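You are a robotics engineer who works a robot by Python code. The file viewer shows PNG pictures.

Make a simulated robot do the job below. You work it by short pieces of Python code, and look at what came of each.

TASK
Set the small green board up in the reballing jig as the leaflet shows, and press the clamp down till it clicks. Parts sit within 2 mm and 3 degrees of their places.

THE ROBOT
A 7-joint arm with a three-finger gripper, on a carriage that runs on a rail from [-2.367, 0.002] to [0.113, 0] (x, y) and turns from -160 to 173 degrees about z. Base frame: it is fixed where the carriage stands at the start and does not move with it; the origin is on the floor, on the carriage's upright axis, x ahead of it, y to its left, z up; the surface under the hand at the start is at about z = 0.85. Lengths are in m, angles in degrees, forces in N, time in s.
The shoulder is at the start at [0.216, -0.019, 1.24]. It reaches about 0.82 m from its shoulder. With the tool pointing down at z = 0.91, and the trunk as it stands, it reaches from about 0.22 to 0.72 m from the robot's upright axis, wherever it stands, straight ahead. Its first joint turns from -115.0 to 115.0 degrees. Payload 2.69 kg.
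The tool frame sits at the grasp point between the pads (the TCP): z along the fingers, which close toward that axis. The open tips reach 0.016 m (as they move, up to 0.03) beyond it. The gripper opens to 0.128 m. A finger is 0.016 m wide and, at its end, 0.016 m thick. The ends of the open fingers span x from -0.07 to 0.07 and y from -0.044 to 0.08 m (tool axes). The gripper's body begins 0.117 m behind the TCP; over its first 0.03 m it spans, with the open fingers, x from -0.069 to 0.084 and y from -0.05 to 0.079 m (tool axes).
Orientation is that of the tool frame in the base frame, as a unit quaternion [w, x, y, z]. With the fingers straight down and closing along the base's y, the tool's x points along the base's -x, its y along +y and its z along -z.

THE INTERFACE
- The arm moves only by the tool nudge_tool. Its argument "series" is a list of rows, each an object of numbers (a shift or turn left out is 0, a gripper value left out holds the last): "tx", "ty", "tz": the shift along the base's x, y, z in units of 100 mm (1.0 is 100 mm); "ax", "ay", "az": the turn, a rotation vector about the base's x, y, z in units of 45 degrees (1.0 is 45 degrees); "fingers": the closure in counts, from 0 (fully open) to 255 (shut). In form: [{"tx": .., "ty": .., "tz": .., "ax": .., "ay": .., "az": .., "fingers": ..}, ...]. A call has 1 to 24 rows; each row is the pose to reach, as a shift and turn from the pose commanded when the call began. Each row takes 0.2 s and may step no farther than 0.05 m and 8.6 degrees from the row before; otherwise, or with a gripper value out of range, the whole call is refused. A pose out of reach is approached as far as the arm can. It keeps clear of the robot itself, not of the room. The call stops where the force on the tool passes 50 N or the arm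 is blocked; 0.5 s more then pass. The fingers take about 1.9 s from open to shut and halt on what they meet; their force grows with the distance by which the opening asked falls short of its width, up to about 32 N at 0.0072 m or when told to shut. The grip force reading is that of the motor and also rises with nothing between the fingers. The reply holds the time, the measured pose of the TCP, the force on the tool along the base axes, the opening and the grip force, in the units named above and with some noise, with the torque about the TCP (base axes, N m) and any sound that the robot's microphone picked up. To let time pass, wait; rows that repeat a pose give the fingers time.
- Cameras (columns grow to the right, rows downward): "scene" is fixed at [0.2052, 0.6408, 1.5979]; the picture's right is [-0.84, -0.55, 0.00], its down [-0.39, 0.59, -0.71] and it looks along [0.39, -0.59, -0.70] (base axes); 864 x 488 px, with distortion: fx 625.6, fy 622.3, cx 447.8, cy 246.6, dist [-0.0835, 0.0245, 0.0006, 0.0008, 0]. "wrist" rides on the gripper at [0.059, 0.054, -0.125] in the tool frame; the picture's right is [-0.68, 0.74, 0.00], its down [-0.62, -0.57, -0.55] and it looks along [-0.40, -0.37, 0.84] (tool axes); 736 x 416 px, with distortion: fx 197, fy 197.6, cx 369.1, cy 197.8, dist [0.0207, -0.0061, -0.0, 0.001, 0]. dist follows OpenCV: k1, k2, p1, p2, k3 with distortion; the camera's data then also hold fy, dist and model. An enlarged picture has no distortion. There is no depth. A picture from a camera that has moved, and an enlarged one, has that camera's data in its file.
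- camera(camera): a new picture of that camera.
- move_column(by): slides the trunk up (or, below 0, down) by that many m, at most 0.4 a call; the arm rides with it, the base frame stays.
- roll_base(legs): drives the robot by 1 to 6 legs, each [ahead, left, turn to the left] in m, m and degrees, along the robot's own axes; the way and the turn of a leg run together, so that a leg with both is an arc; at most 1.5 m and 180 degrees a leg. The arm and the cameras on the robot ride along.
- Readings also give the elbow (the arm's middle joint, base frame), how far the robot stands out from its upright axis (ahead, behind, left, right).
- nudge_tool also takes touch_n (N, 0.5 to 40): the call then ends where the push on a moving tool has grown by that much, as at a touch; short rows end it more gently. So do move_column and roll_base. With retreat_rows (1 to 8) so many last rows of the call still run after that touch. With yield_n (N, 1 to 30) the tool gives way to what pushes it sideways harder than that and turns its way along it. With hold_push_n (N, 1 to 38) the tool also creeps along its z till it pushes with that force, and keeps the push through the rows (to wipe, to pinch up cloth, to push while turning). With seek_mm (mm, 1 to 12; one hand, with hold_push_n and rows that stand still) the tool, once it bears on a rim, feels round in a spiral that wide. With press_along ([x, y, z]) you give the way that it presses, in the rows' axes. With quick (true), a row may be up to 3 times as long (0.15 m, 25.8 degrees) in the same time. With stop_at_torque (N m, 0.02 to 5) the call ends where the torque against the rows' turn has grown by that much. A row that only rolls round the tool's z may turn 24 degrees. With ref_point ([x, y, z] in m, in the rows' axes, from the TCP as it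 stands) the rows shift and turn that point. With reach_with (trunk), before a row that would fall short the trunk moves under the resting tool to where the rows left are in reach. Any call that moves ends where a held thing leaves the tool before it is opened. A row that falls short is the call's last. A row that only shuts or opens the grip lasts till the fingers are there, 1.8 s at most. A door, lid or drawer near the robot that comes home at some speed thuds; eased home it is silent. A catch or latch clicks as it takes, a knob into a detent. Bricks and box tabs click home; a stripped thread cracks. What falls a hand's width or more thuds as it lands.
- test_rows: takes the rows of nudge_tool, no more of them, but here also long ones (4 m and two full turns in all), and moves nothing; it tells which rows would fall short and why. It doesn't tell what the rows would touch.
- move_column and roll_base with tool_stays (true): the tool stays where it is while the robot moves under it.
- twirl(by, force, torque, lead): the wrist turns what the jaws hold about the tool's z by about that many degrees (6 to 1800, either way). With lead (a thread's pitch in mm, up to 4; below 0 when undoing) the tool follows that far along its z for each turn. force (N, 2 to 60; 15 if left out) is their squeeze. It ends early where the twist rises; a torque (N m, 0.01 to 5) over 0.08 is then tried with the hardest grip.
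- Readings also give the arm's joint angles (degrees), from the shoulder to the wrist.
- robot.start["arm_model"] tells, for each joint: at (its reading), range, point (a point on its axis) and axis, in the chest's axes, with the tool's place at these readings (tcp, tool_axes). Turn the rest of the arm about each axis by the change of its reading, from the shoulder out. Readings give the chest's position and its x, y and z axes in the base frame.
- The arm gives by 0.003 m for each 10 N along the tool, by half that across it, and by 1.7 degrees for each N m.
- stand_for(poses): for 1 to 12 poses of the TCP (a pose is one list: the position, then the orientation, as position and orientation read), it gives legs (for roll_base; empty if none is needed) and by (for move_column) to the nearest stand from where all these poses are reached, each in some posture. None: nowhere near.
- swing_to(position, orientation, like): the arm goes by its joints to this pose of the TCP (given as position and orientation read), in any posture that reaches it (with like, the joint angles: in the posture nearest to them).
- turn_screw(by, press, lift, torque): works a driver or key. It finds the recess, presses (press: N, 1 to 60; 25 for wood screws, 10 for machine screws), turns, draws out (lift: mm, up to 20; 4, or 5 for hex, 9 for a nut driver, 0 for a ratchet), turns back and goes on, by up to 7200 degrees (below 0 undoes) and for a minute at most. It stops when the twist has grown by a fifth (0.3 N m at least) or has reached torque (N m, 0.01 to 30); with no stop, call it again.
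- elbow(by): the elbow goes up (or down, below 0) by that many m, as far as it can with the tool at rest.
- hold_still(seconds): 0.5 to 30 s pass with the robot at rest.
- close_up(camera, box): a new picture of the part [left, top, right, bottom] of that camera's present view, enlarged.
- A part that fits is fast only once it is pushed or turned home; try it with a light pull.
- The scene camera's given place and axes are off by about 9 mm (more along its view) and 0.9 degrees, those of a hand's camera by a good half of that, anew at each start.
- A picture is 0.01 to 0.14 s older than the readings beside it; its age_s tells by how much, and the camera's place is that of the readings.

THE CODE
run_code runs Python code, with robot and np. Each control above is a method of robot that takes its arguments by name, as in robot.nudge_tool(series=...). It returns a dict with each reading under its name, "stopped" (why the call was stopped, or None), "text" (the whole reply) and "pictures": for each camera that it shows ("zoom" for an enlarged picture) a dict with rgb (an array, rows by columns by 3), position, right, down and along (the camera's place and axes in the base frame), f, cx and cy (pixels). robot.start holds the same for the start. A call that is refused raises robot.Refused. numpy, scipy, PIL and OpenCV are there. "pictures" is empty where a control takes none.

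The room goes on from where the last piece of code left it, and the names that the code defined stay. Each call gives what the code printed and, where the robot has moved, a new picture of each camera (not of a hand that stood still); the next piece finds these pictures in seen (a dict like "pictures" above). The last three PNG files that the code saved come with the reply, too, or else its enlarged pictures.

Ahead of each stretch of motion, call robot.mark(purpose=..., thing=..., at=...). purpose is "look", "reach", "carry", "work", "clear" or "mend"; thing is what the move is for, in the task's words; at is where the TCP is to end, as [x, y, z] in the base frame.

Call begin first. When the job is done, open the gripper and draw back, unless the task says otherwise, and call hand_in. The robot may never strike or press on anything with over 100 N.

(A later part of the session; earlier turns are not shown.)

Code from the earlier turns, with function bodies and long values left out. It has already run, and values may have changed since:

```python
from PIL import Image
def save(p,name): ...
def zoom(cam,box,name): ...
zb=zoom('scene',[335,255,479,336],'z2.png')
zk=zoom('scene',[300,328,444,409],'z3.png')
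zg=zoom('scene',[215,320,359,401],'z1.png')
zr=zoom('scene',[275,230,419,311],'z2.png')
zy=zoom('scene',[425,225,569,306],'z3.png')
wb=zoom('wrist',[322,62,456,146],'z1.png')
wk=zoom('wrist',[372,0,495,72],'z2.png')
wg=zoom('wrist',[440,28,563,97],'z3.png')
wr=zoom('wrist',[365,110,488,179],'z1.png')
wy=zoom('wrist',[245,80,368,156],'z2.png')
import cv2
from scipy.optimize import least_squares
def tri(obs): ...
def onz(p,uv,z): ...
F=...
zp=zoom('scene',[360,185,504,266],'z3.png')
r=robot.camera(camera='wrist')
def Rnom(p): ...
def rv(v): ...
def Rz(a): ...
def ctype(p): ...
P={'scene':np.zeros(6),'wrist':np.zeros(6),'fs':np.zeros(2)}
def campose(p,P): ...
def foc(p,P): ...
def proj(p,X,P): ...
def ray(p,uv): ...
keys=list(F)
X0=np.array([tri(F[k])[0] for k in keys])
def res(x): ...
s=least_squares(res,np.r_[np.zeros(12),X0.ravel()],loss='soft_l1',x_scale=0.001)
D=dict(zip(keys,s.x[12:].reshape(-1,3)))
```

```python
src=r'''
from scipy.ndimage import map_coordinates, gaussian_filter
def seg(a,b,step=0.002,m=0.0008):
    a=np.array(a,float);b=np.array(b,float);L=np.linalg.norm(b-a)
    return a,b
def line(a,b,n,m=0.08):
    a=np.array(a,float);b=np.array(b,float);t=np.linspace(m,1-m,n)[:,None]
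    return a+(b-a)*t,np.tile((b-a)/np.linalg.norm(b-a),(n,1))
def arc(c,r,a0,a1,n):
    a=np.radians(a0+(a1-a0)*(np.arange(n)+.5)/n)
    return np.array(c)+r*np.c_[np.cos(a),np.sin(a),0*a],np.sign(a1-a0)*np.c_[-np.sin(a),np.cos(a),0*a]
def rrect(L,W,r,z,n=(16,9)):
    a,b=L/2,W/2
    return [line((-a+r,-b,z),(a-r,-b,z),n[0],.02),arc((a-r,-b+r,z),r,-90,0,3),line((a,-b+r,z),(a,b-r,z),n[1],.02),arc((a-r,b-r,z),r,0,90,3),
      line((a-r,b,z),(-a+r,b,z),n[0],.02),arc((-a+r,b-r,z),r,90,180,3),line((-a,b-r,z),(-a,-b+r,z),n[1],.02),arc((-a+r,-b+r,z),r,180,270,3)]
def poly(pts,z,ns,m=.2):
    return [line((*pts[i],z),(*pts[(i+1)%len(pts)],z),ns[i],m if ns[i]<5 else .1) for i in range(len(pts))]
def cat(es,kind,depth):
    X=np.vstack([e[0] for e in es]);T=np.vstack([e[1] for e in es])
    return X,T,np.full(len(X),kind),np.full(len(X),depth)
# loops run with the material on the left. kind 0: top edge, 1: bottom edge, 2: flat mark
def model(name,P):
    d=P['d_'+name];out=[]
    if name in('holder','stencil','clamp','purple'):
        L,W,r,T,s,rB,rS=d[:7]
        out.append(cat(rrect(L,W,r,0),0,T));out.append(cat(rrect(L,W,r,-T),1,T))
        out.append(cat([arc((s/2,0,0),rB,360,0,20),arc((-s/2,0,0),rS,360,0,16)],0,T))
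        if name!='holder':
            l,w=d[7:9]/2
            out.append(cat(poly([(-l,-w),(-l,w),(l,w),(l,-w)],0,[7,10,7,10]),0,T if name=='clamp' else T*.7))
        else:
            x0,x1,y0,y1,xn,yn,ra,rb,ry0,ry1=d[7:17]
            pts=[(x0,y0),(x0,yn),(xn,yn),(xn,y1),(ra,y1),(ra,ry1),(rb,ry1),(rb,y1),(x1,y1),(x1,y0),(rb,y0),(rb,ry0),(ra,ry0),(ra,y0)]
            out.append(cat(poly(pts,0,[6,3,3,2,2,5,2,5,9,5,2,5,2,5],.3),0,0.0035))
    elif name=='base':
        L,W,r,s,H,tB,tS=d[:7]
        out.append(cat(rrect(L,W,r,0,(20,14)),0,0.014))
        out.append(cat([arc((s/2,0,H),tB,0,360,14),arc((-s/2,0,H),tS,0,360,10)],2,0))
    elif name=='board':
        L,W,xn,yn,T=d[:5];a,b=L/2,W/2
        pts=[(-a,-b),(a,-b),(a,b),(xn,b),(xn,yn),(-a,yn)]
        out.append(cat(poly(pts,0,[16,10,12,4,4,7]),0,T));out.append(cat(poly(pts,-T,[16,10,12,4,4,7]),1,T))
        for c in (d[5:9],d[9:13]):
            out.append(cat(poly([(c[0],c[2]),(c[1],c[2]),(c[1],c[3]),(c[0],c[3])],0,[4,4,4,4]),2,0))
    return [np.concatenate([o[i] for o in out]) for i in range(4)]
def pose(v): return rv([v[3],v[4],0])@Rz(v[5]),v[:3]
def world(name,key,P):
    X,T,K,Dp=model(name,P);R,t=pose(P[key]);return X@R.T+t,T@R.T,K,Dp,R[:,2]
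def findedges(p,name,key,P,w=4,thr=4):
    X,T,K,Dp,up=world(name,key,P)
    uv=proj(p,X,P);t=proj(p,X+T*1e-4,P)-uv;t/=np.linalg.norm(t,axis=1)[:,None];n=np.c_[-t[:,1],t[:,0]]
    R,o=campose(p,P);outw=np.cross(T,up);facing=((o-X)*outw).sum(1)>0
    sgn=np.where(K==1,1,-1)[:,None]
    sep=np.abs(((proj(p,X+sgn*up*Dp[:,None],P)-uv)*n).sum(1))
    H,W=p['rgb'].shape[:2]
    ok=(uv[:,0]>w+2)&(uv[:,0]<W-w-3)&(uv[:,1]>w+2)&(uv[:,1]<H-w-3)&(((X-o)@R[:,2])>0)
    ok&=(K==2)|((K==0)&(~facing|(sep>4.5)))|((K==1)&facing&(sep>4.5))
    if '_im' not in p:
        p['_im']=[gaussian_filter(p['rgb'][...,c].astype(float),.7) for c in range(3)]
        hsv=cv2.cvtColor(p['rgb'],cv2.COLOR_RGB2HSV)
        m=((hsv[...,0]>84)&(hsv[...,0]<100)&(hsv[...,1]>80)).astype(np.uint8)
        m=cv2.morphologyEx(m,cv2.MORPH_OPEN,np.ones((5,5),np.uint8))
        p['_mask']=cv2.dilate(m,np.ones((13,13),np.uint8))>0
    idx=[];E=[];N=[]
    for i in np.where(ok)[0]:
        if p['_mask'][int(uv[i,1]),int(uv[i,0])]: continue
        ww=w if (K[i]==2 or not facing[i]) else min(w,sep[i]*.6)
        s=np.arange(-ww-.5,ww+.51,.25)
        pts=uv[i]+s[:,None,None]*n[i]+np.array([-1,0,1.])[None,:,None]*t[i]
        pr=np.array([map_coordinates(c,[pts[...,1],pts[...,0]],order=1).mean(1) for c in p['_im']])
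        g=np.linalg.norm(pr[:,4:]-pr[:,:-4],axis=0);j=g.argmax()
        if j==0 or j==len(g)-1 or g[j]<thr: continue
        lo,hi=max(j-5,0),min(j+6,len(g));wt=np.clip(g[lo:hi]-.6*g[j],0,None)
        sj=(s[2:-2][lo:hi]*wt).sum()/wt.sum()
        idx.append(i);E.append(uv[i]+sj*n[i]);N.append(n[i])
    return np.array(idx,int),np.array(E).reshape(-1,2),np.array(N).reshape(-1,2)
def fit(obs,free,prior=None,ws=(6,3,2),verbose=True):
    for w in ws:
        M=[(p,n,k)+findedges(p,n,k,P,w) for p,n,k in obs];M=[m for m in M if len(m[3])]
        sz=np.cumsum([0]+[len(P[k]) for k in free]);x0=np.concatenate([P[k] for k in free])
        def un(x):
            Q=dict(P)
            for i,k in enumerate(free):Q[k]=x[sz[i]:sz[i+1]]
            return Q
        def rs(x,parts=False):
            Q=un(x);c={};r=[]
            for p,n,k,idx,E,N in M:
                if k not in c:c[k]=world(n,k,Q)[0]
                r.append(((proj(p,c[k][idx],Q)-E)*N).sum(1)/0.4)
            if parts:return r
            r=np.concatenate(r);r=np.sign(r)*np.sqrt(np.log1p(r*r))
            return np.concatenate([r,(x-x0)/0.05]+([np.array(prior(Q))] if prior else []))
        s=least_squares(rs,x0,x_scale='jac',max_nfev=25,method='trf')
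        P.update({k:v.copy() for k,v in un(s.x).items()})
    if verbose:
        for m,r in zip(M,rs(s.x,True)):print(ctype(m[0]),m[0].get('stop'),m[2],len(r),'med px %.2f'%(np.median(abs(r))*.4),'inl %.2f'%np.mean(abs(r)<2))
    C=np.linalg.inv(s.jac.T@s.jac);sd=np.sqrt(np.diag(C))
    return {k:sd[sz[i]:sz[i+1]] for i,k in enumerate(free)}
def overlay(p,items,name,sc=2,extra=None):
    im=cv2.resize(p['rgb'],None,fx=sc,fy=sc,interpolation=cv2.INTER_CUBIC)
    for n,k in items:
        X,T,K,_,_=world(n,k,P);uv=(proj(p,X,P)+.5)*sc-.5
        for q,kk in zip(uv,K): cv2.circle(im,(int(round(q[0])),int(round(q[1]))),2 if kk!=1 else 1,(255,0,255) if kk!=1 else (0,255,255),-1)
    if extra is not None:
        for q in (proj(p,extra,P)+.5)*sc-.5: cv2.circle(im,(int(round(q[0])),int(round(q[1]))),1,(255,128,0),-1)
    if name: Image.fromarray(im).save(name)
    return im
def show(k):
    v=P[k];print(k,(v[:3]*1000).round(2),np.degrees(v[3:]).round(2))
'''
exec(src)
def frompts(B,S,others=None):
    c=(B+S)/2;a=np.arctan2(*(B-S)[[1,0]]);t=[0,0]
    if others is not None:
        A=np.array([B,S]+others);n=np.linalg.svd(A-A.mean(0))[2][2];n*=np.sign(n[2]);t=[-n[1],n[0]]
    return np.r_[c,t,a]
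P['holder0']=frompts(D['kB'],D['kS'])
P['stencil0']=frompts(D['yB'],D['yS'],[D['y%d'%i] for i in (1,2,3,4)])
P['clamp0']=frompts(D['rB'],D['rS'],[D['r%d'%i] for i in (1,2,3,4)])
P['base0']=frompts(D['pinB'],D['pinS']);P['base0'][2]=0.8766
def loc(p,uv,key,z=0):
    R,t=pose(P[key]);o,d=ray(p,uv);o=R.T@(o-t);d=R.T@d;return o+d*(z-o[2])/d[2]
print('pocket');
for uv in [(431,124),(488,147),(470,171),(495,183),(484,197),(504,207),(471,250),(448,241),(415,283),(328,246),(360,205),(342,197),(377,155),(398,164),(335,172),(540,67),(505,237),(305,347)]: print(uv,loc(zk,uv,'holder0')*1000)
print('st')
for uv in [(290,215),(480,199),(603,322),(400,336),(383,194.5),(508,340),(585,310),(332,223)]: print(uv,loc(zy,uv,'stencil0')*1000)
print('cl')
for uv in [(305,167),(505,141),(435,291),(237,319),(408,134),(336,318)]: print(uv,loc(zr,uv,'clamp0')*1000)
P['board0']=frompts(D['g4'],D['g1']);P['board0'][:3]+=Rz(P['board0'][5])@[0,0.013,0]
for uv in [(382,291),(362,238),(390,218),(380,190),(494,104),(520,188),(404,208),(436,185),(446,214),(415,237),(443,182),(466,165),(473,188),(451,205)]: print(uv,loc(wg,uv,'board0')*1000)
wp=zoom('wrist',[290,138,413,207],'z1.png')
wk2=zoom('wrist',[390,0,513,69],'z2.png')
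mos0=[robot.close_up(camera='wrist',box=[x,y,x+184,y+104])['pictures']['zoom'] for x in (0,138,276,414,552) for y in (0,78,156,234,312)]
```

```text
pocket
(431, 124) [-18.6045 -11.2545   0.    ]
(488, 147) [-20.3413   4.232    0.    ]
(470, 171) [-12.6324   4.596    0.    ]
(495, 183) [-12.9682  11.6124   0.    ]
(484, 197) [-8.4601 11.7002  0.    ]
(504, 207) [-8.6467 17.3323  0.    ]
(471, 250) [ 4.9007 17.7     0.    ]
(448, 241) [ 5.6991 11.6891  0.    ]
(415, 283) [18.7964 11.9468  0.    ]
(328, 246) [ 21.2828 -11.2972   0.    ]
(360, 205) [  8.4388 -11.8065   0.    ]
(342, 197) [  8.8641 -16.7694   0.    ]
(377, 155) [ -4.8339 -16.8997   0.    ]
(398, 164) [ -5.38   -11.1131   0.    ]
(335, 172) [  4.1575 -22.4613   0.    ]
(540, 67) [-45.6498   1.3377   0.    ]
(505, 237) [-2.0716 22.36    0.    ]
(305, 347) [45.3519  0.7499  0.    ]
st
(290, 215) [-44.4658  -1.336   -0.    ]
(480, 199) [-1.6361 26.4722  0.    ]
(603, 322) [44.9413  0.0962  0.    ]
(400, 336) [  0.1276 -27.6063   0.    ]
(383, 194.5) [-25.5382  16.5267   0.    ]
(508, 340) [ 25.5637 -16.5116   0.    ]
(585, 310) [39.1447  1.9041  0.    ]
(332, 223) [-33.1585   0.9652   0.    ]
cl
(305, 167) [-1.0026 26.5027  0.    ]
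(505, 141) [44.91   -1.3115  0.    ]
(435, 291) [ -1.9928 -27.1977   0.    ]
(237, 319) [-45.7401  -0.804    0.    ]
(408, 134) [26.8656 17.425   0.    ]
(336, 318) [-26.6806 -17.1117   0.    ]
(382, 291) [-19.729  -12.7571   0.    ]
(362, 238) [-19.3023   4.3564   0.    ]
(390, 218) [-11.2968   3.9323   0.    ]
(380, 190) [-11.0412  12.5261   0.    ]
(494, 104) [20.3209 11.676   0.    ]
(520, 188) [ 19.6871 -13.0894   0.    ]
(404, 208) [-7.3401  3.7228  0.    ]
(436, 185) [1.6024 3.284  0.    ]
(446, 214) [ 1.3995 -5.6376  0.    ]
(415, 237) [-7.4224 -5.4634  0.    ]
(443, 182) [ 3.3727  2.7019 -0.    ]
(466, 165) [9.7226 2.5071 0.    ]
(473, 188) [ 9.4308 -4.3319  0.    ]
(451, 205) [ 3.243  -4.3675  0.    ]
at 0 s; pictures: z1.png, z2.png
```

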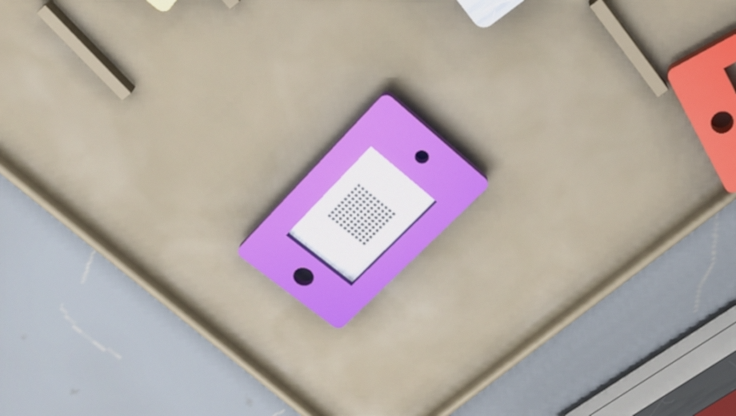

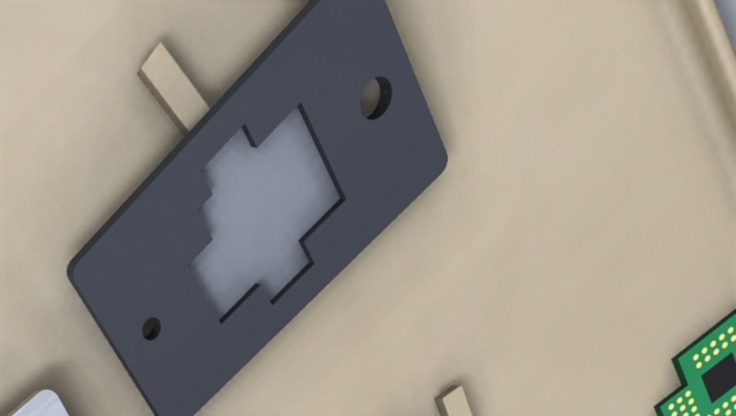

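```python
kp=[tri([(zk,a),(wk,b)])[0] for a,b in [((431,124),(329,313)),((328,246),(450,191)),((415,283),(407,98)),((471,250),(353,119)),((377,155),(379,294)),((342,197),(420,254))]]
print(np.array(kp))
P['holder0']=frompts(D['kB'],D['kS'],kp);show('holder0')
for uv in [(431,124),(488,147),(470,171),(495,183),(484,197),(504,207),(471,250),(448,241),(415,283),(328,246),(360,205),(342,197),(377,155),(398,164),(335,172),(540,67),(505,237),(305,347)]: print(uv,loc(zk,uv,'holder0')*1000)
pp=[tri([(zp,a),(wp,b)])[0] for a,b in [((479.5,161),(303.5,276.5)),((356.5,315.5),(422,157)),((412,164),(352,285)),((514,202),(287,235)),((428,313),(371,146)),((323,274),(437,202))]]
P['purple0']=frompts(pp[0],pp[1],pp[2:]);show('purple0')
mm=1e-3
P['d_holder']=np.array([90.5,54,3.5,6.5,71,4,2.6, -20.2,20.2,-13.3,13.3,-12.2,5.1,-7,7,-20,20])*mm
P['d_stencil']=np.array([90.5,54,3.5,5,71,4,2.6,51,33])*mm
P['d_purple']=np.array([90.5,54,3.5,5,71,4,2.6,51,33])*mm
P['d_clamp']=np.array([90.5,54,3.5,7,71,4,2.6,53.4,34.6])*mm
P['d_base']=np.array([119,79.5,5,71,20,2.4,1.3])*mm
P['d_board']=np.array([39.4,25.2,-11.2,4.4,4,-7.4,1.5,-5.4,3.7,3.3,9.6,-4.2,2.8])*mm
OBS0=[(zb,'base','base0'),(wb,'base','base0'),(zk,'holder','holder0'),(wk,'holder','holder0'),(zg,'board','board0'),(wg,'board','board0'),(zr,'clamp','clamp0'),(wr,'clamp','clamp0'),(zy,'stencil','stencil0'),(wy,'stencil','stencil0'),(zp,'purple','purple0'),(wp,'purple','purple0')]
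import time;t0=time.time()
for n in ['base','holder','board','clamp','stencil','purple']:
    fit([o for o in OBS0 if o[1]==n],[n+'0','d_'+n],ws=(5,3,2));show(n+'0');print(P['d_'+n]*1000)
print(time.time()-t0)
def grid(ims,name,cols=2):
    h=max(i.shape[0] for i in ims);w=max(i.shape[1] for i in ims);rows=-(-len(ims)//cols)
    G=np.zeros((h*rows,w*cols,3),np.uint8)
    for k,i in enumerate(ims):G[h*(k//cols):h*(k//cols)+i.shape[0],w*(k%cols):w*(k%cols)+i.shape[1]]=i
    Image.fromarray(G).save(name)
grid([overlay(p,[(n,k)],None,1) for p,n,k in OBS0[:6]],'z1.png')
grid([overlay(p,[(n,k)],None,1) for p,n,k in OBS0[6:]],'z2.png')
```

```text
[[0.5732 0.2703 0.8698]
 [0.5726 0.3104 0.8699]
 [0.5471 0.3101 0.8751]
 [0.5409 0.2969 0.8765]
 [0.5793 0.2837 0.8687]
 [0.5792 0.2973 0.8683]]
holder0 [560.11 290.31 872.81] [-0.21 11.86 90.68]
(431, 124) [-19.9463 -12.8396   0.    ]
(488, 147) [-19.819    4.8245   0.    ]
(470, 171) [-12.0829   5.2319   0.    ]
(495, 183) [-11.5941  13.1749   0.    ]
(484, 197) [-7.0956 13.2708  0.    ]
(504, 207) [-6.6305 19.6204  0.    ]
(471, 250) [ 6.874  20.0245  0.    ]
(448, 241) [ 7.0002 13.2479  0.    ]
(415, 283) [20.0684 13.5294  0.    ]
(328, 246) [ 20.0569 -12.9197   0.    ]
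(360, 205) [  7.1163 -13.4937   0.    ]
(342, 197) [  6.9869 -19.1943   0.    ]
(377, 155) [ -6.7923 -19.3332   0.    ]
(398, 164) [ -6.6659 -12.6879   0.    ]
(335, 172) [  1.6089 -25.7506   0.    ]
(540, 67) [-45.4457   1.5559   0.    ]
(505, 237) [ 0.4725 25.2646  0.    ]
(305, 347) [45.4017  0.819   0.    ]
purple0 [642.89  16.   871.67] [  0.12  -1.49 -85.81]
scene None base0 104 med px 0.09 inl 0.99
wrist None base0 82 med px 0.12 inl 1.00
base0 [584.95 163.59 876.43] [-0.15 -0.23 84.78]
[118.2386  78.6176   4.1828  70.8299  20.6008   2.2847   0.785 ]
scene None holder0 171 med px 0.14 inl 0.99
wrist None holder0 125 med px 0.50 inl 0.70
holder0 [560.16 290.43 872.93] [-0.56 12.65 90.38]
[ 90.2394  53.3436   3.0561   6.8516  70.5521   4.0814   2.5987 -19.9544  19.8663 -13.2392  13.2233 -11.7066   4.9669  -6.8267   6.812  -19.7312  19.6777]
scene None board0 99 med px 0.12 inl 0.93
wrist None board0 80 med px 0.13 inl 0.95
board0 [681.84 375.23 864.26] [ 0.29 -0.26 87.86]
[ 39.2623  23.084  -11.3616   3.2541   3.6173  -7.791    1.0456  -5.6719   3.1619   3.0103   8.9057  -5.1615   2.6986]
scene None clamp0 158 med px 0.11 inl 1.00
wrist None clamp0 110 med px 0.25 inl 0.99
clamp0 [710.86 177.93 874.83] [  -0.22   -9.46 -101.32]
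[90.4367 53.1572  3.278   7.7628 70.6199  4.0373  2.5788 52.8103 35.1965]
scene None stencil0 130 med px 0.11 inl 0.95
wrist None stencil0 76 med px 0.22 inl 0.84
stencil0 [493.25  44.82 872.49] [   0.35    1.41 -175.34]
[91.1121 53.816   3.7148  3.8958 70.6192  4.0423  2.5094 50.7757 33.5487]
scene None purple0 156 med px 0.06 inl 1.00
wrist None purple0 68 med px 0.12 inl 1.00
purple0 [642.7   16.14 871.94] [ -0.06  -0.13 -85.7 ]
[90.8146 53.1935  3.2916  3.9212 70.9563  4.039   2.5533 51.2788 33.391 ]
3.209987163543701
at 0 s; pictures: z1.png, z2.png
```

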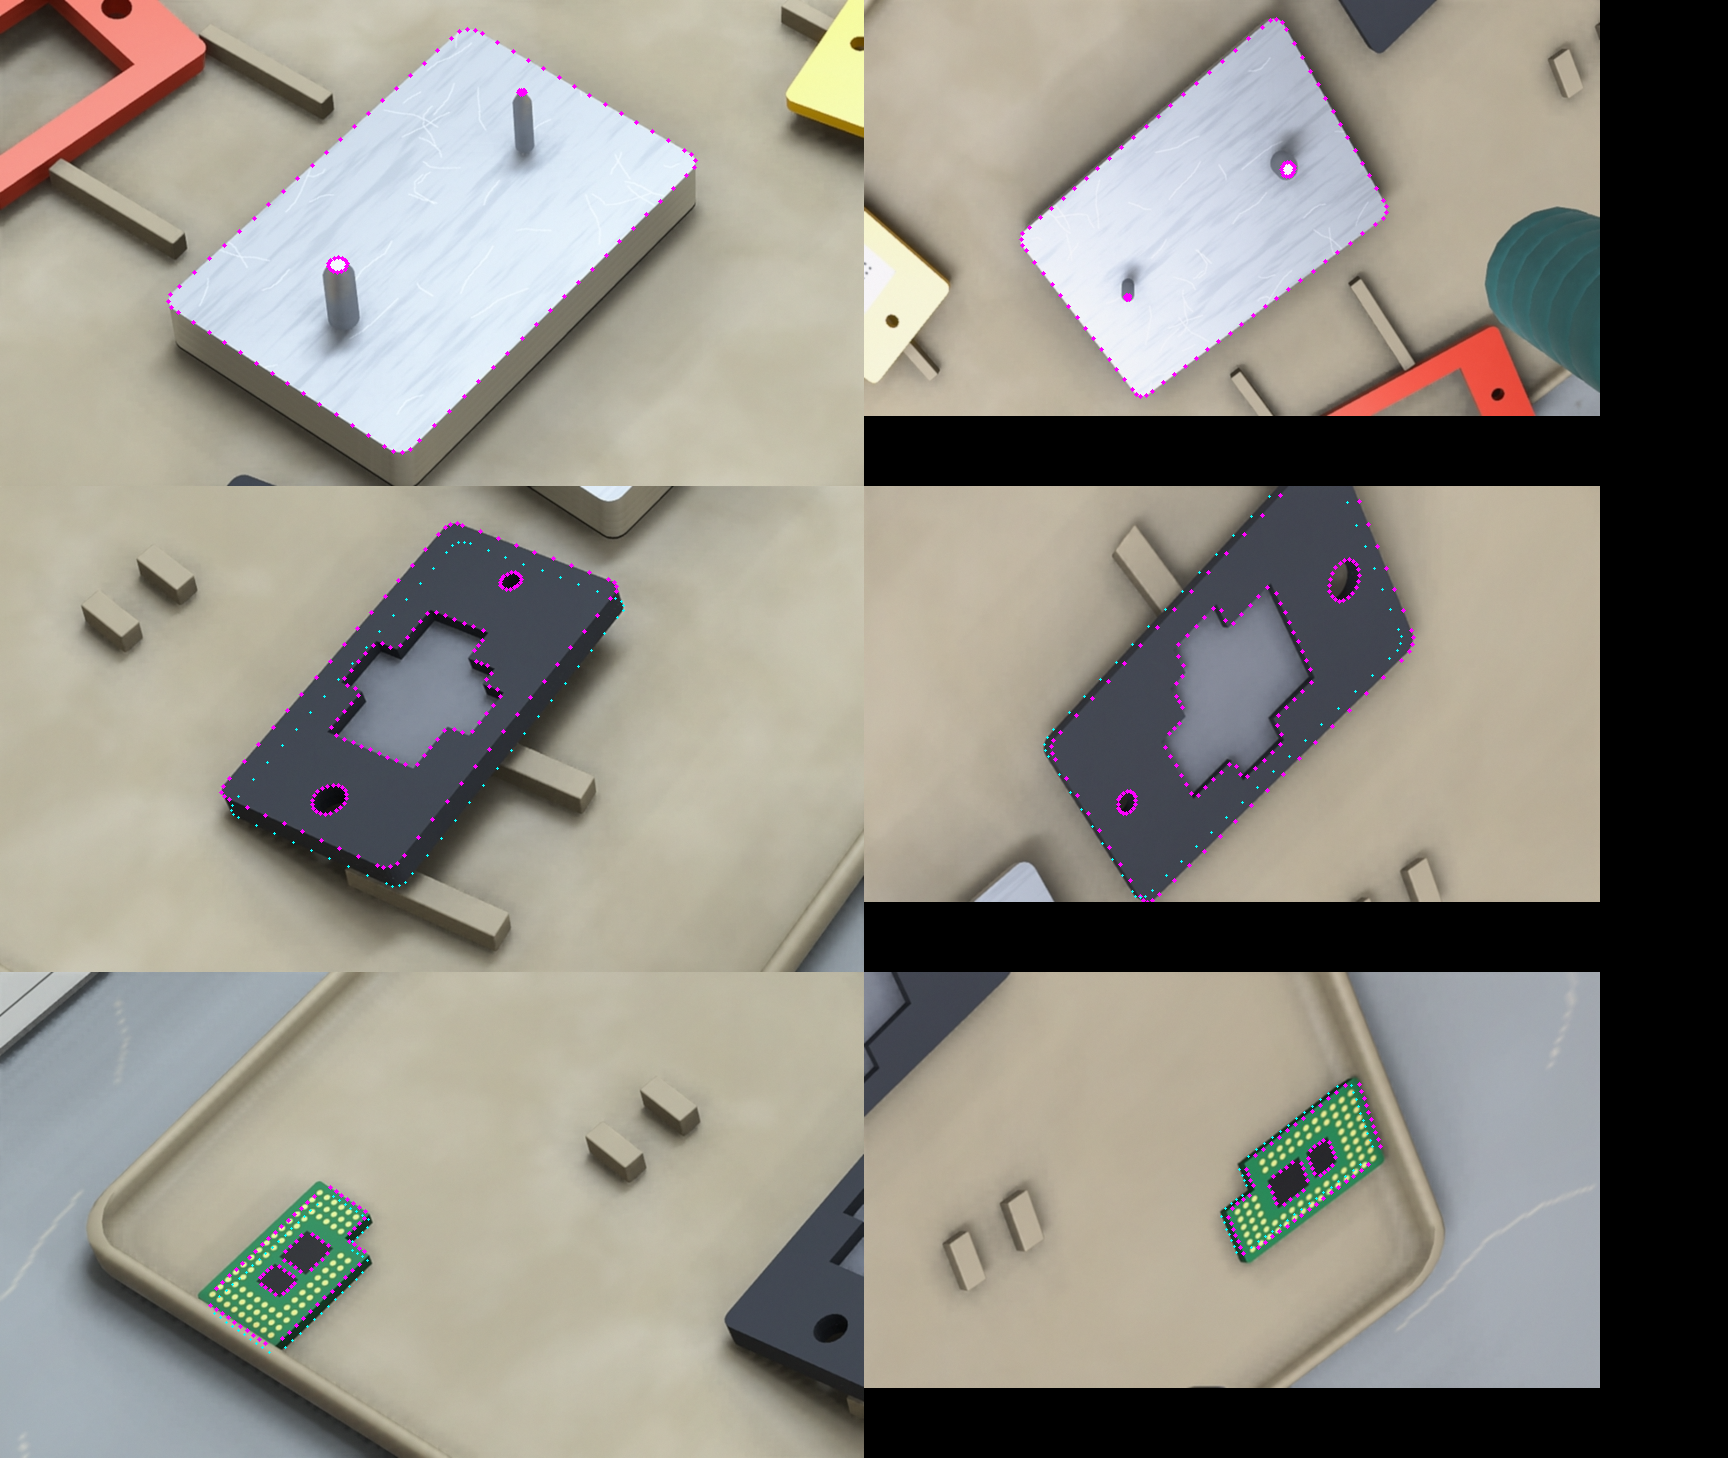

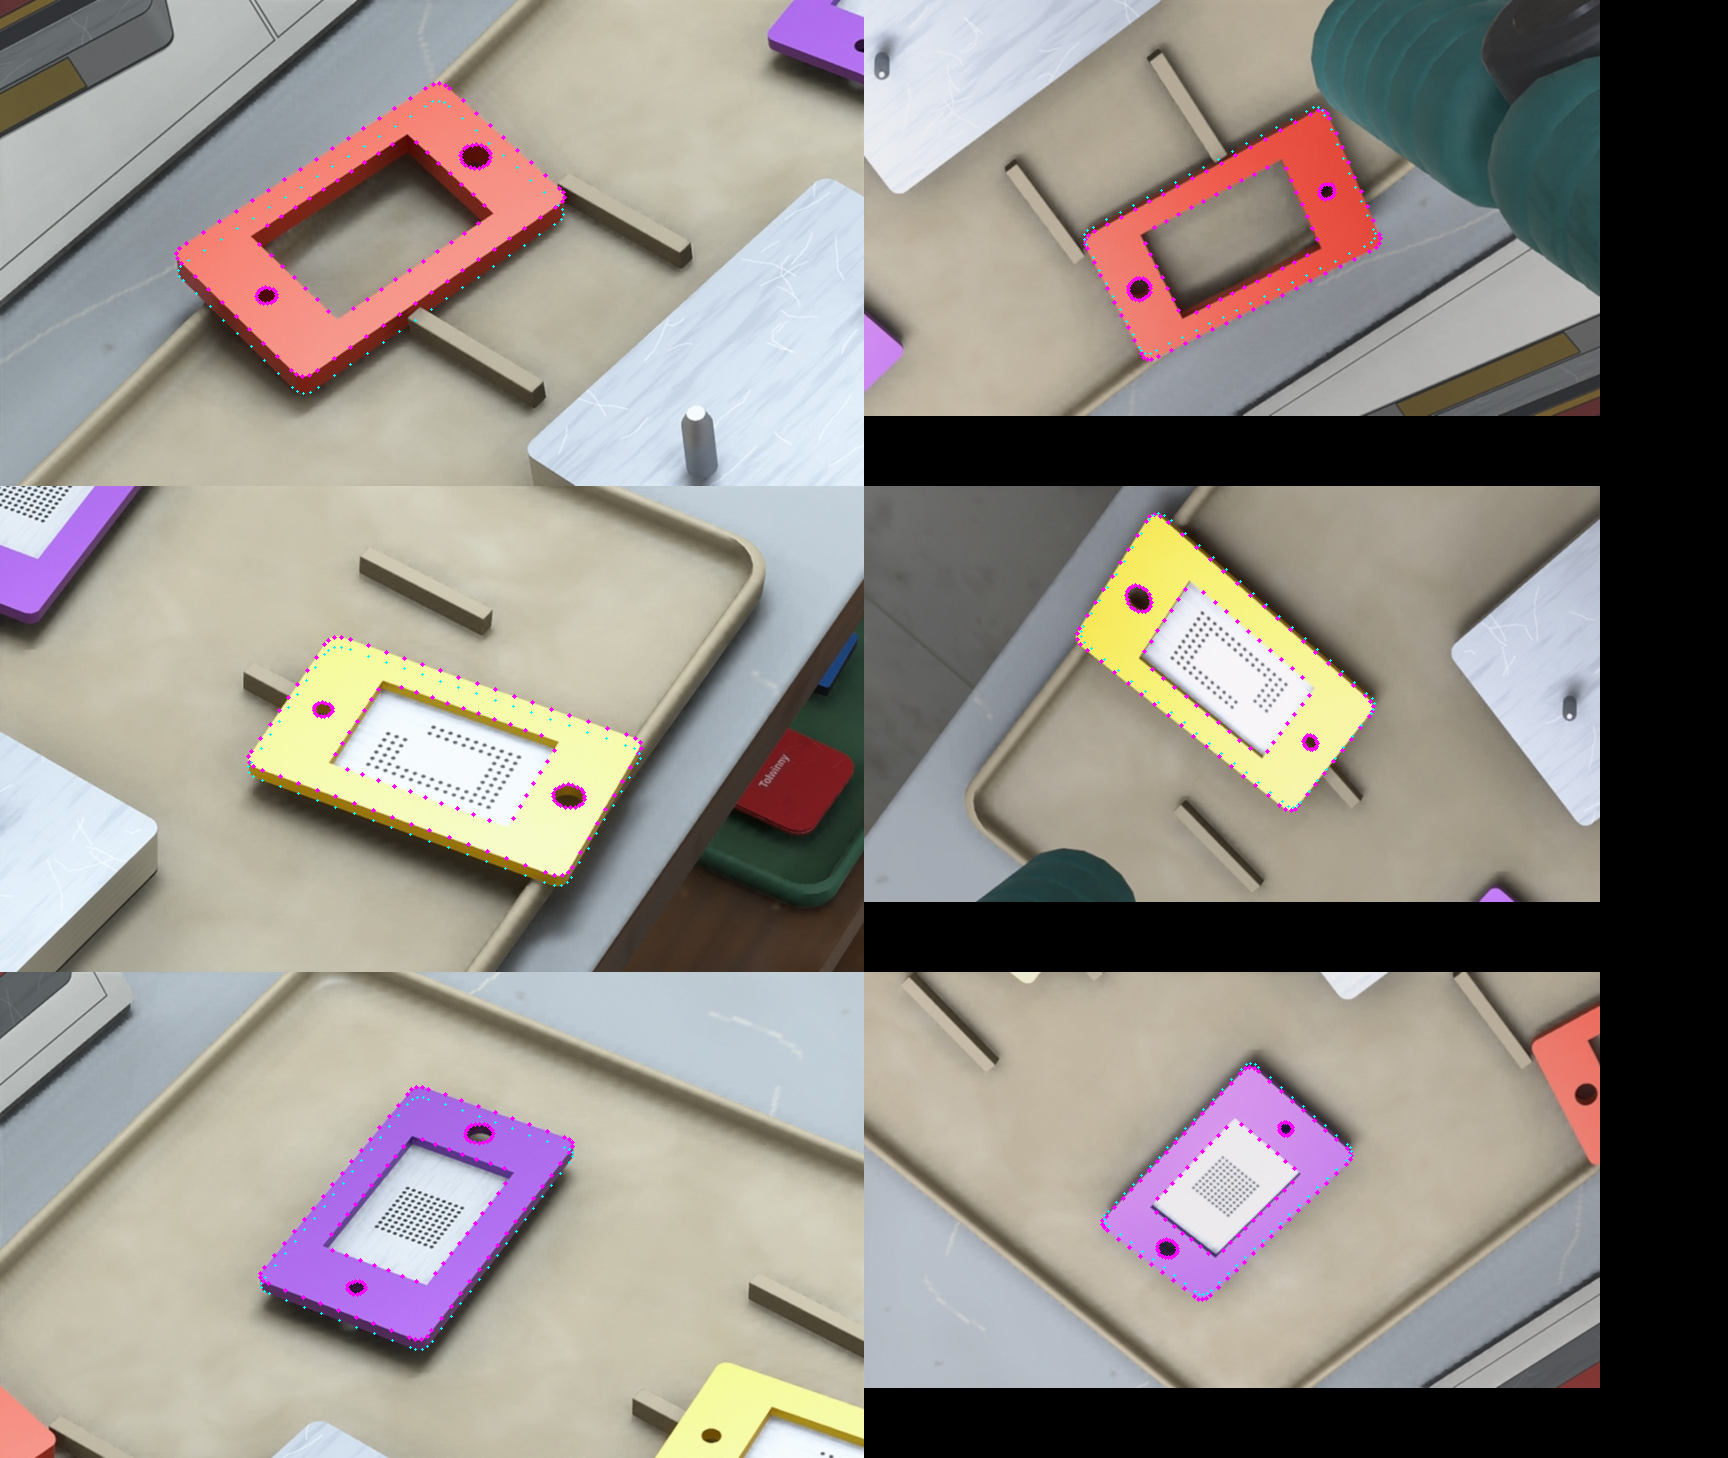

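```python
f0s=[zoom('scene',[310,105,454,186],'z1.png'),zoom('scene',[365,80,509,161],'z2.png')]
f0w=[robot.close_up(camera='wrist',box=b)['pictures']['zoom'] for b in ([210,135,333,204],[400,90,523,159],[330,225,453,294])]
grid([p['rgb'] for p in f0w],'z3.png')
```

```text
at 0 s; pictures: z1.png, z2.png, z3.png
```

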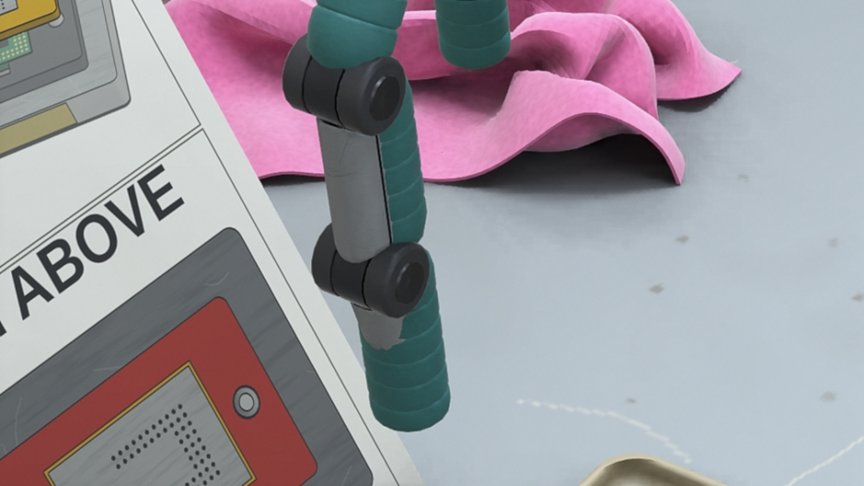

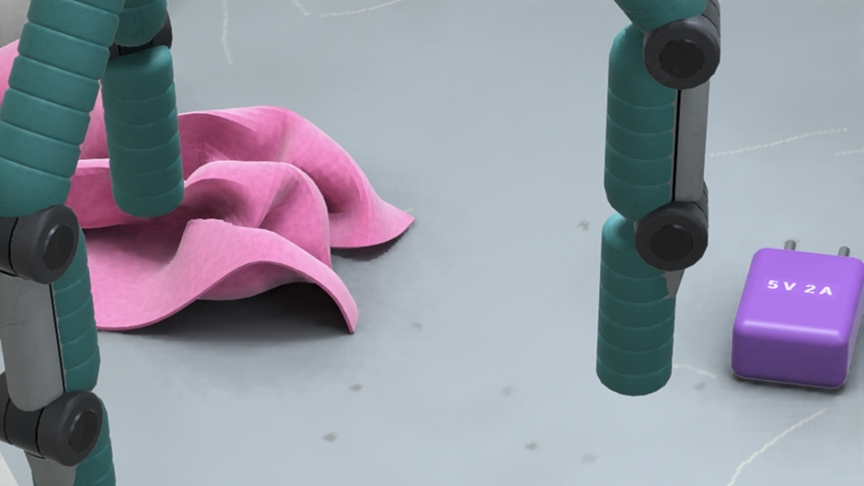

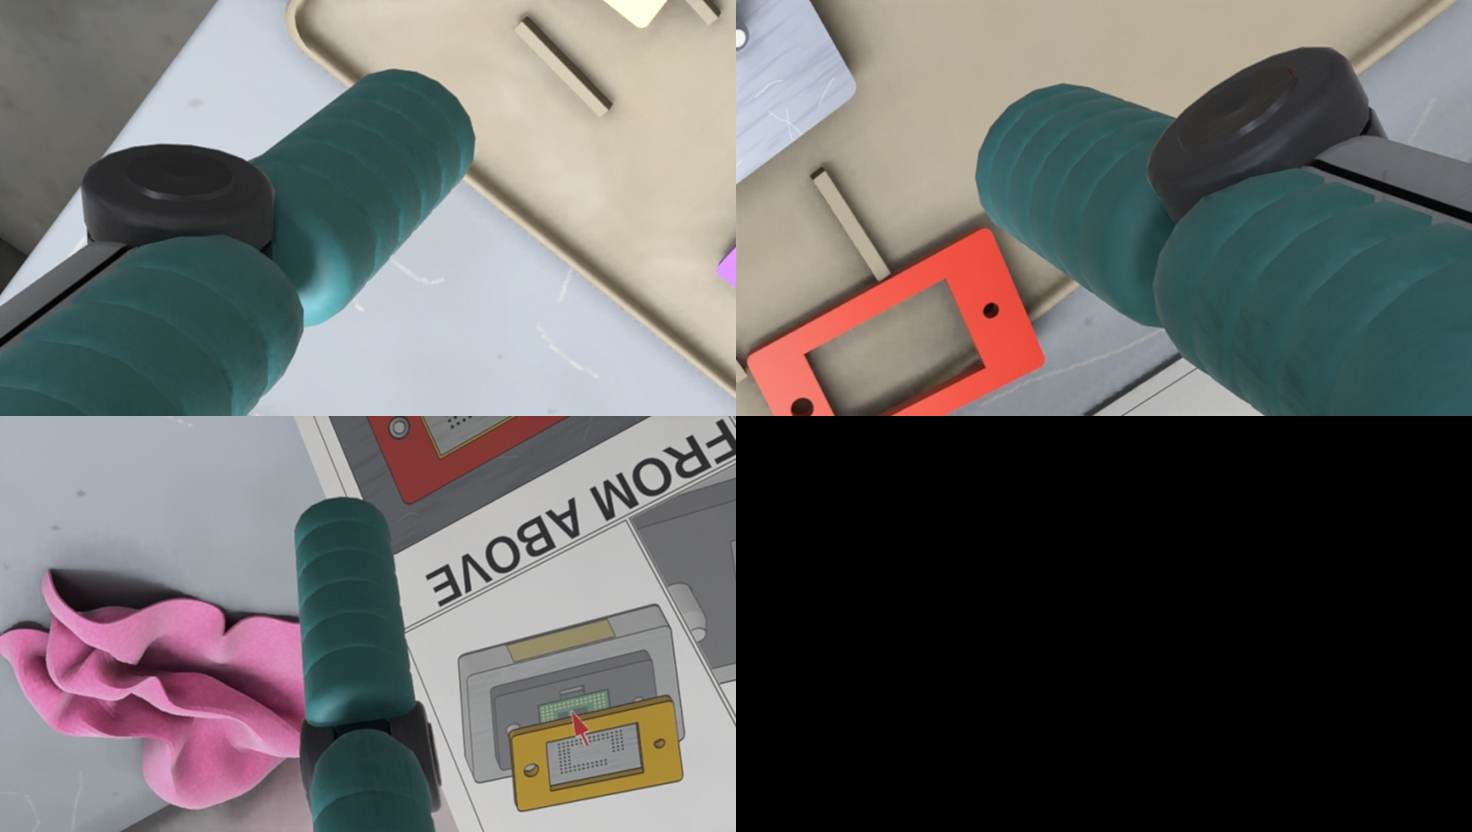

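```python
RTC=np.diag([-1.,1,-1])@Rnom(wb); TTC=np.array([0.08*0.7365,0.08*0.6763,-0.125])
def toolpose(p):
    R=Rnom(p)@RTC.T;return R,np.array(p['position'])-R@TTC
STOPS={'s0':toolpose(wb)};print(STOPS)
FA=np.radians([90,210,330])
P['d_fing']=np.array([0.008,0,0,0])  # radius, xy offset, yaw offset
_world=world
def world(name,key,P):
    if name!='fing':
        X,T,K,Dp=model(name,P);R,t=pose(P[key]);return X@R.T+t,T@R.T,K,Dp,R[:,2]
    st=key[2:];R,t=STOPS[st];r=P[key];d=P['d_fing']
    if st in P: 
        e=P[st];c=t+R@TTC;R=rv(e[3:])@R;t=c+e[:3]-R@TTC
    rr=[r[0]]*3 if len(r)==2 else r[0]+r[2:5]
    X,T,K,Dp=cat([arc((q*np.cos(a+d[3])+d[1],q*np.sin(a+d[3])+d[2],r[1]),d[0],360,0,48) for a,q in zip(FA,rr)],1,0.01)
    return X@R.T+t,T@R.T,K,Dp,-R[:,2]
src2=src[src.index('def findedges'):src.index('def fit(')]
src2=src2.replace("if p['_mask'][","if name!='fing' and p['_mask'][")
src2=src2.replace("for c in p['_im']])","for c in (nodots(p) if name=='board' else p['_im'])])")
exec(src2)
def nodots(p):
    if '_nd' not in p:
        a=p['rgb'].astype(float);g=((a[...,1]>a[...,0]*1.45)&(a[...,1]>a[...,2]*1.15)).astype(np.uint8)
        n,l,st,_=cv2.connectedComponentsWithStats(1-g,connectivity=4)
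        m=np.isin(l,[i for i in range(1,n) if st[i,4]<0.3*g.sum() and st[i,4]>3 and a[l==i][:,0].max()>120]).astype(np.uint8)
        m=cv2.dilate(m,cv2.getStructuringElement(cv2.MORPH_ELLIPSE,(5,5)))>0
        top=(g>0)&~m&(cv2.dilate(m.astype(np.uint8),np.ones((5,5),np.uint8))>0)
        if top.any(): a[m]=np.median(a[top],axis=0)
        p['_nd']=[gaussian_filter(a[...,c],.7) for c in range(3)]
    return p['_nd']
P['f_s0']=np.array([0.072,0.016])
P['board0']=frompts(D['g4'],D['g1']);P['board0'][:3]+=Rz(P['board0'][5])@[0,0.0126,0]
P['d_board']=np.array([39.2,25.4,-11.2,4.4,4,-7.4,1.5,-5.0,4,3.3,9.6,-4.0,3.2])*mm
fit([o for o in OBS0 if o[1]=='board'],['board0','d_board'],ws=(4,3,2));show('board0');print(P['d_board']*1000)
grid([overlay(p,[('fing','f_s0')],None,1) for p in f0s+f0w],'z1.png')
grid([overlay(p,[('board','board0')],None,1) for p in (zg,wg)]+[np.dstack(nodots(p)).astype(np.uint8) for p in (zg,wg)],'z2.png')
```

```text
{'s0': (array([[-1.,  0., -0.],
       [-0.,  1.,  0.],
       [-0., -0., -1.]]), array([0.5776, 0.135 , 1.1584]))}
scene None board0 98 med px 0.13 inl 0.97
wrist None board0 80 med px 0.17 inl 0.99
board0 [683.02 375.19 864.27] [ 0.22 -0.46 87.77]
[ 39.2862  25.4101 -11.3758   4.4207   3.6323  -7.8023   1.0347  -4.4747   4.3351   2.9998   8.8959  -3.9607   3.878 ]
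at 0 s; pictures: z1.png, z2.png
```

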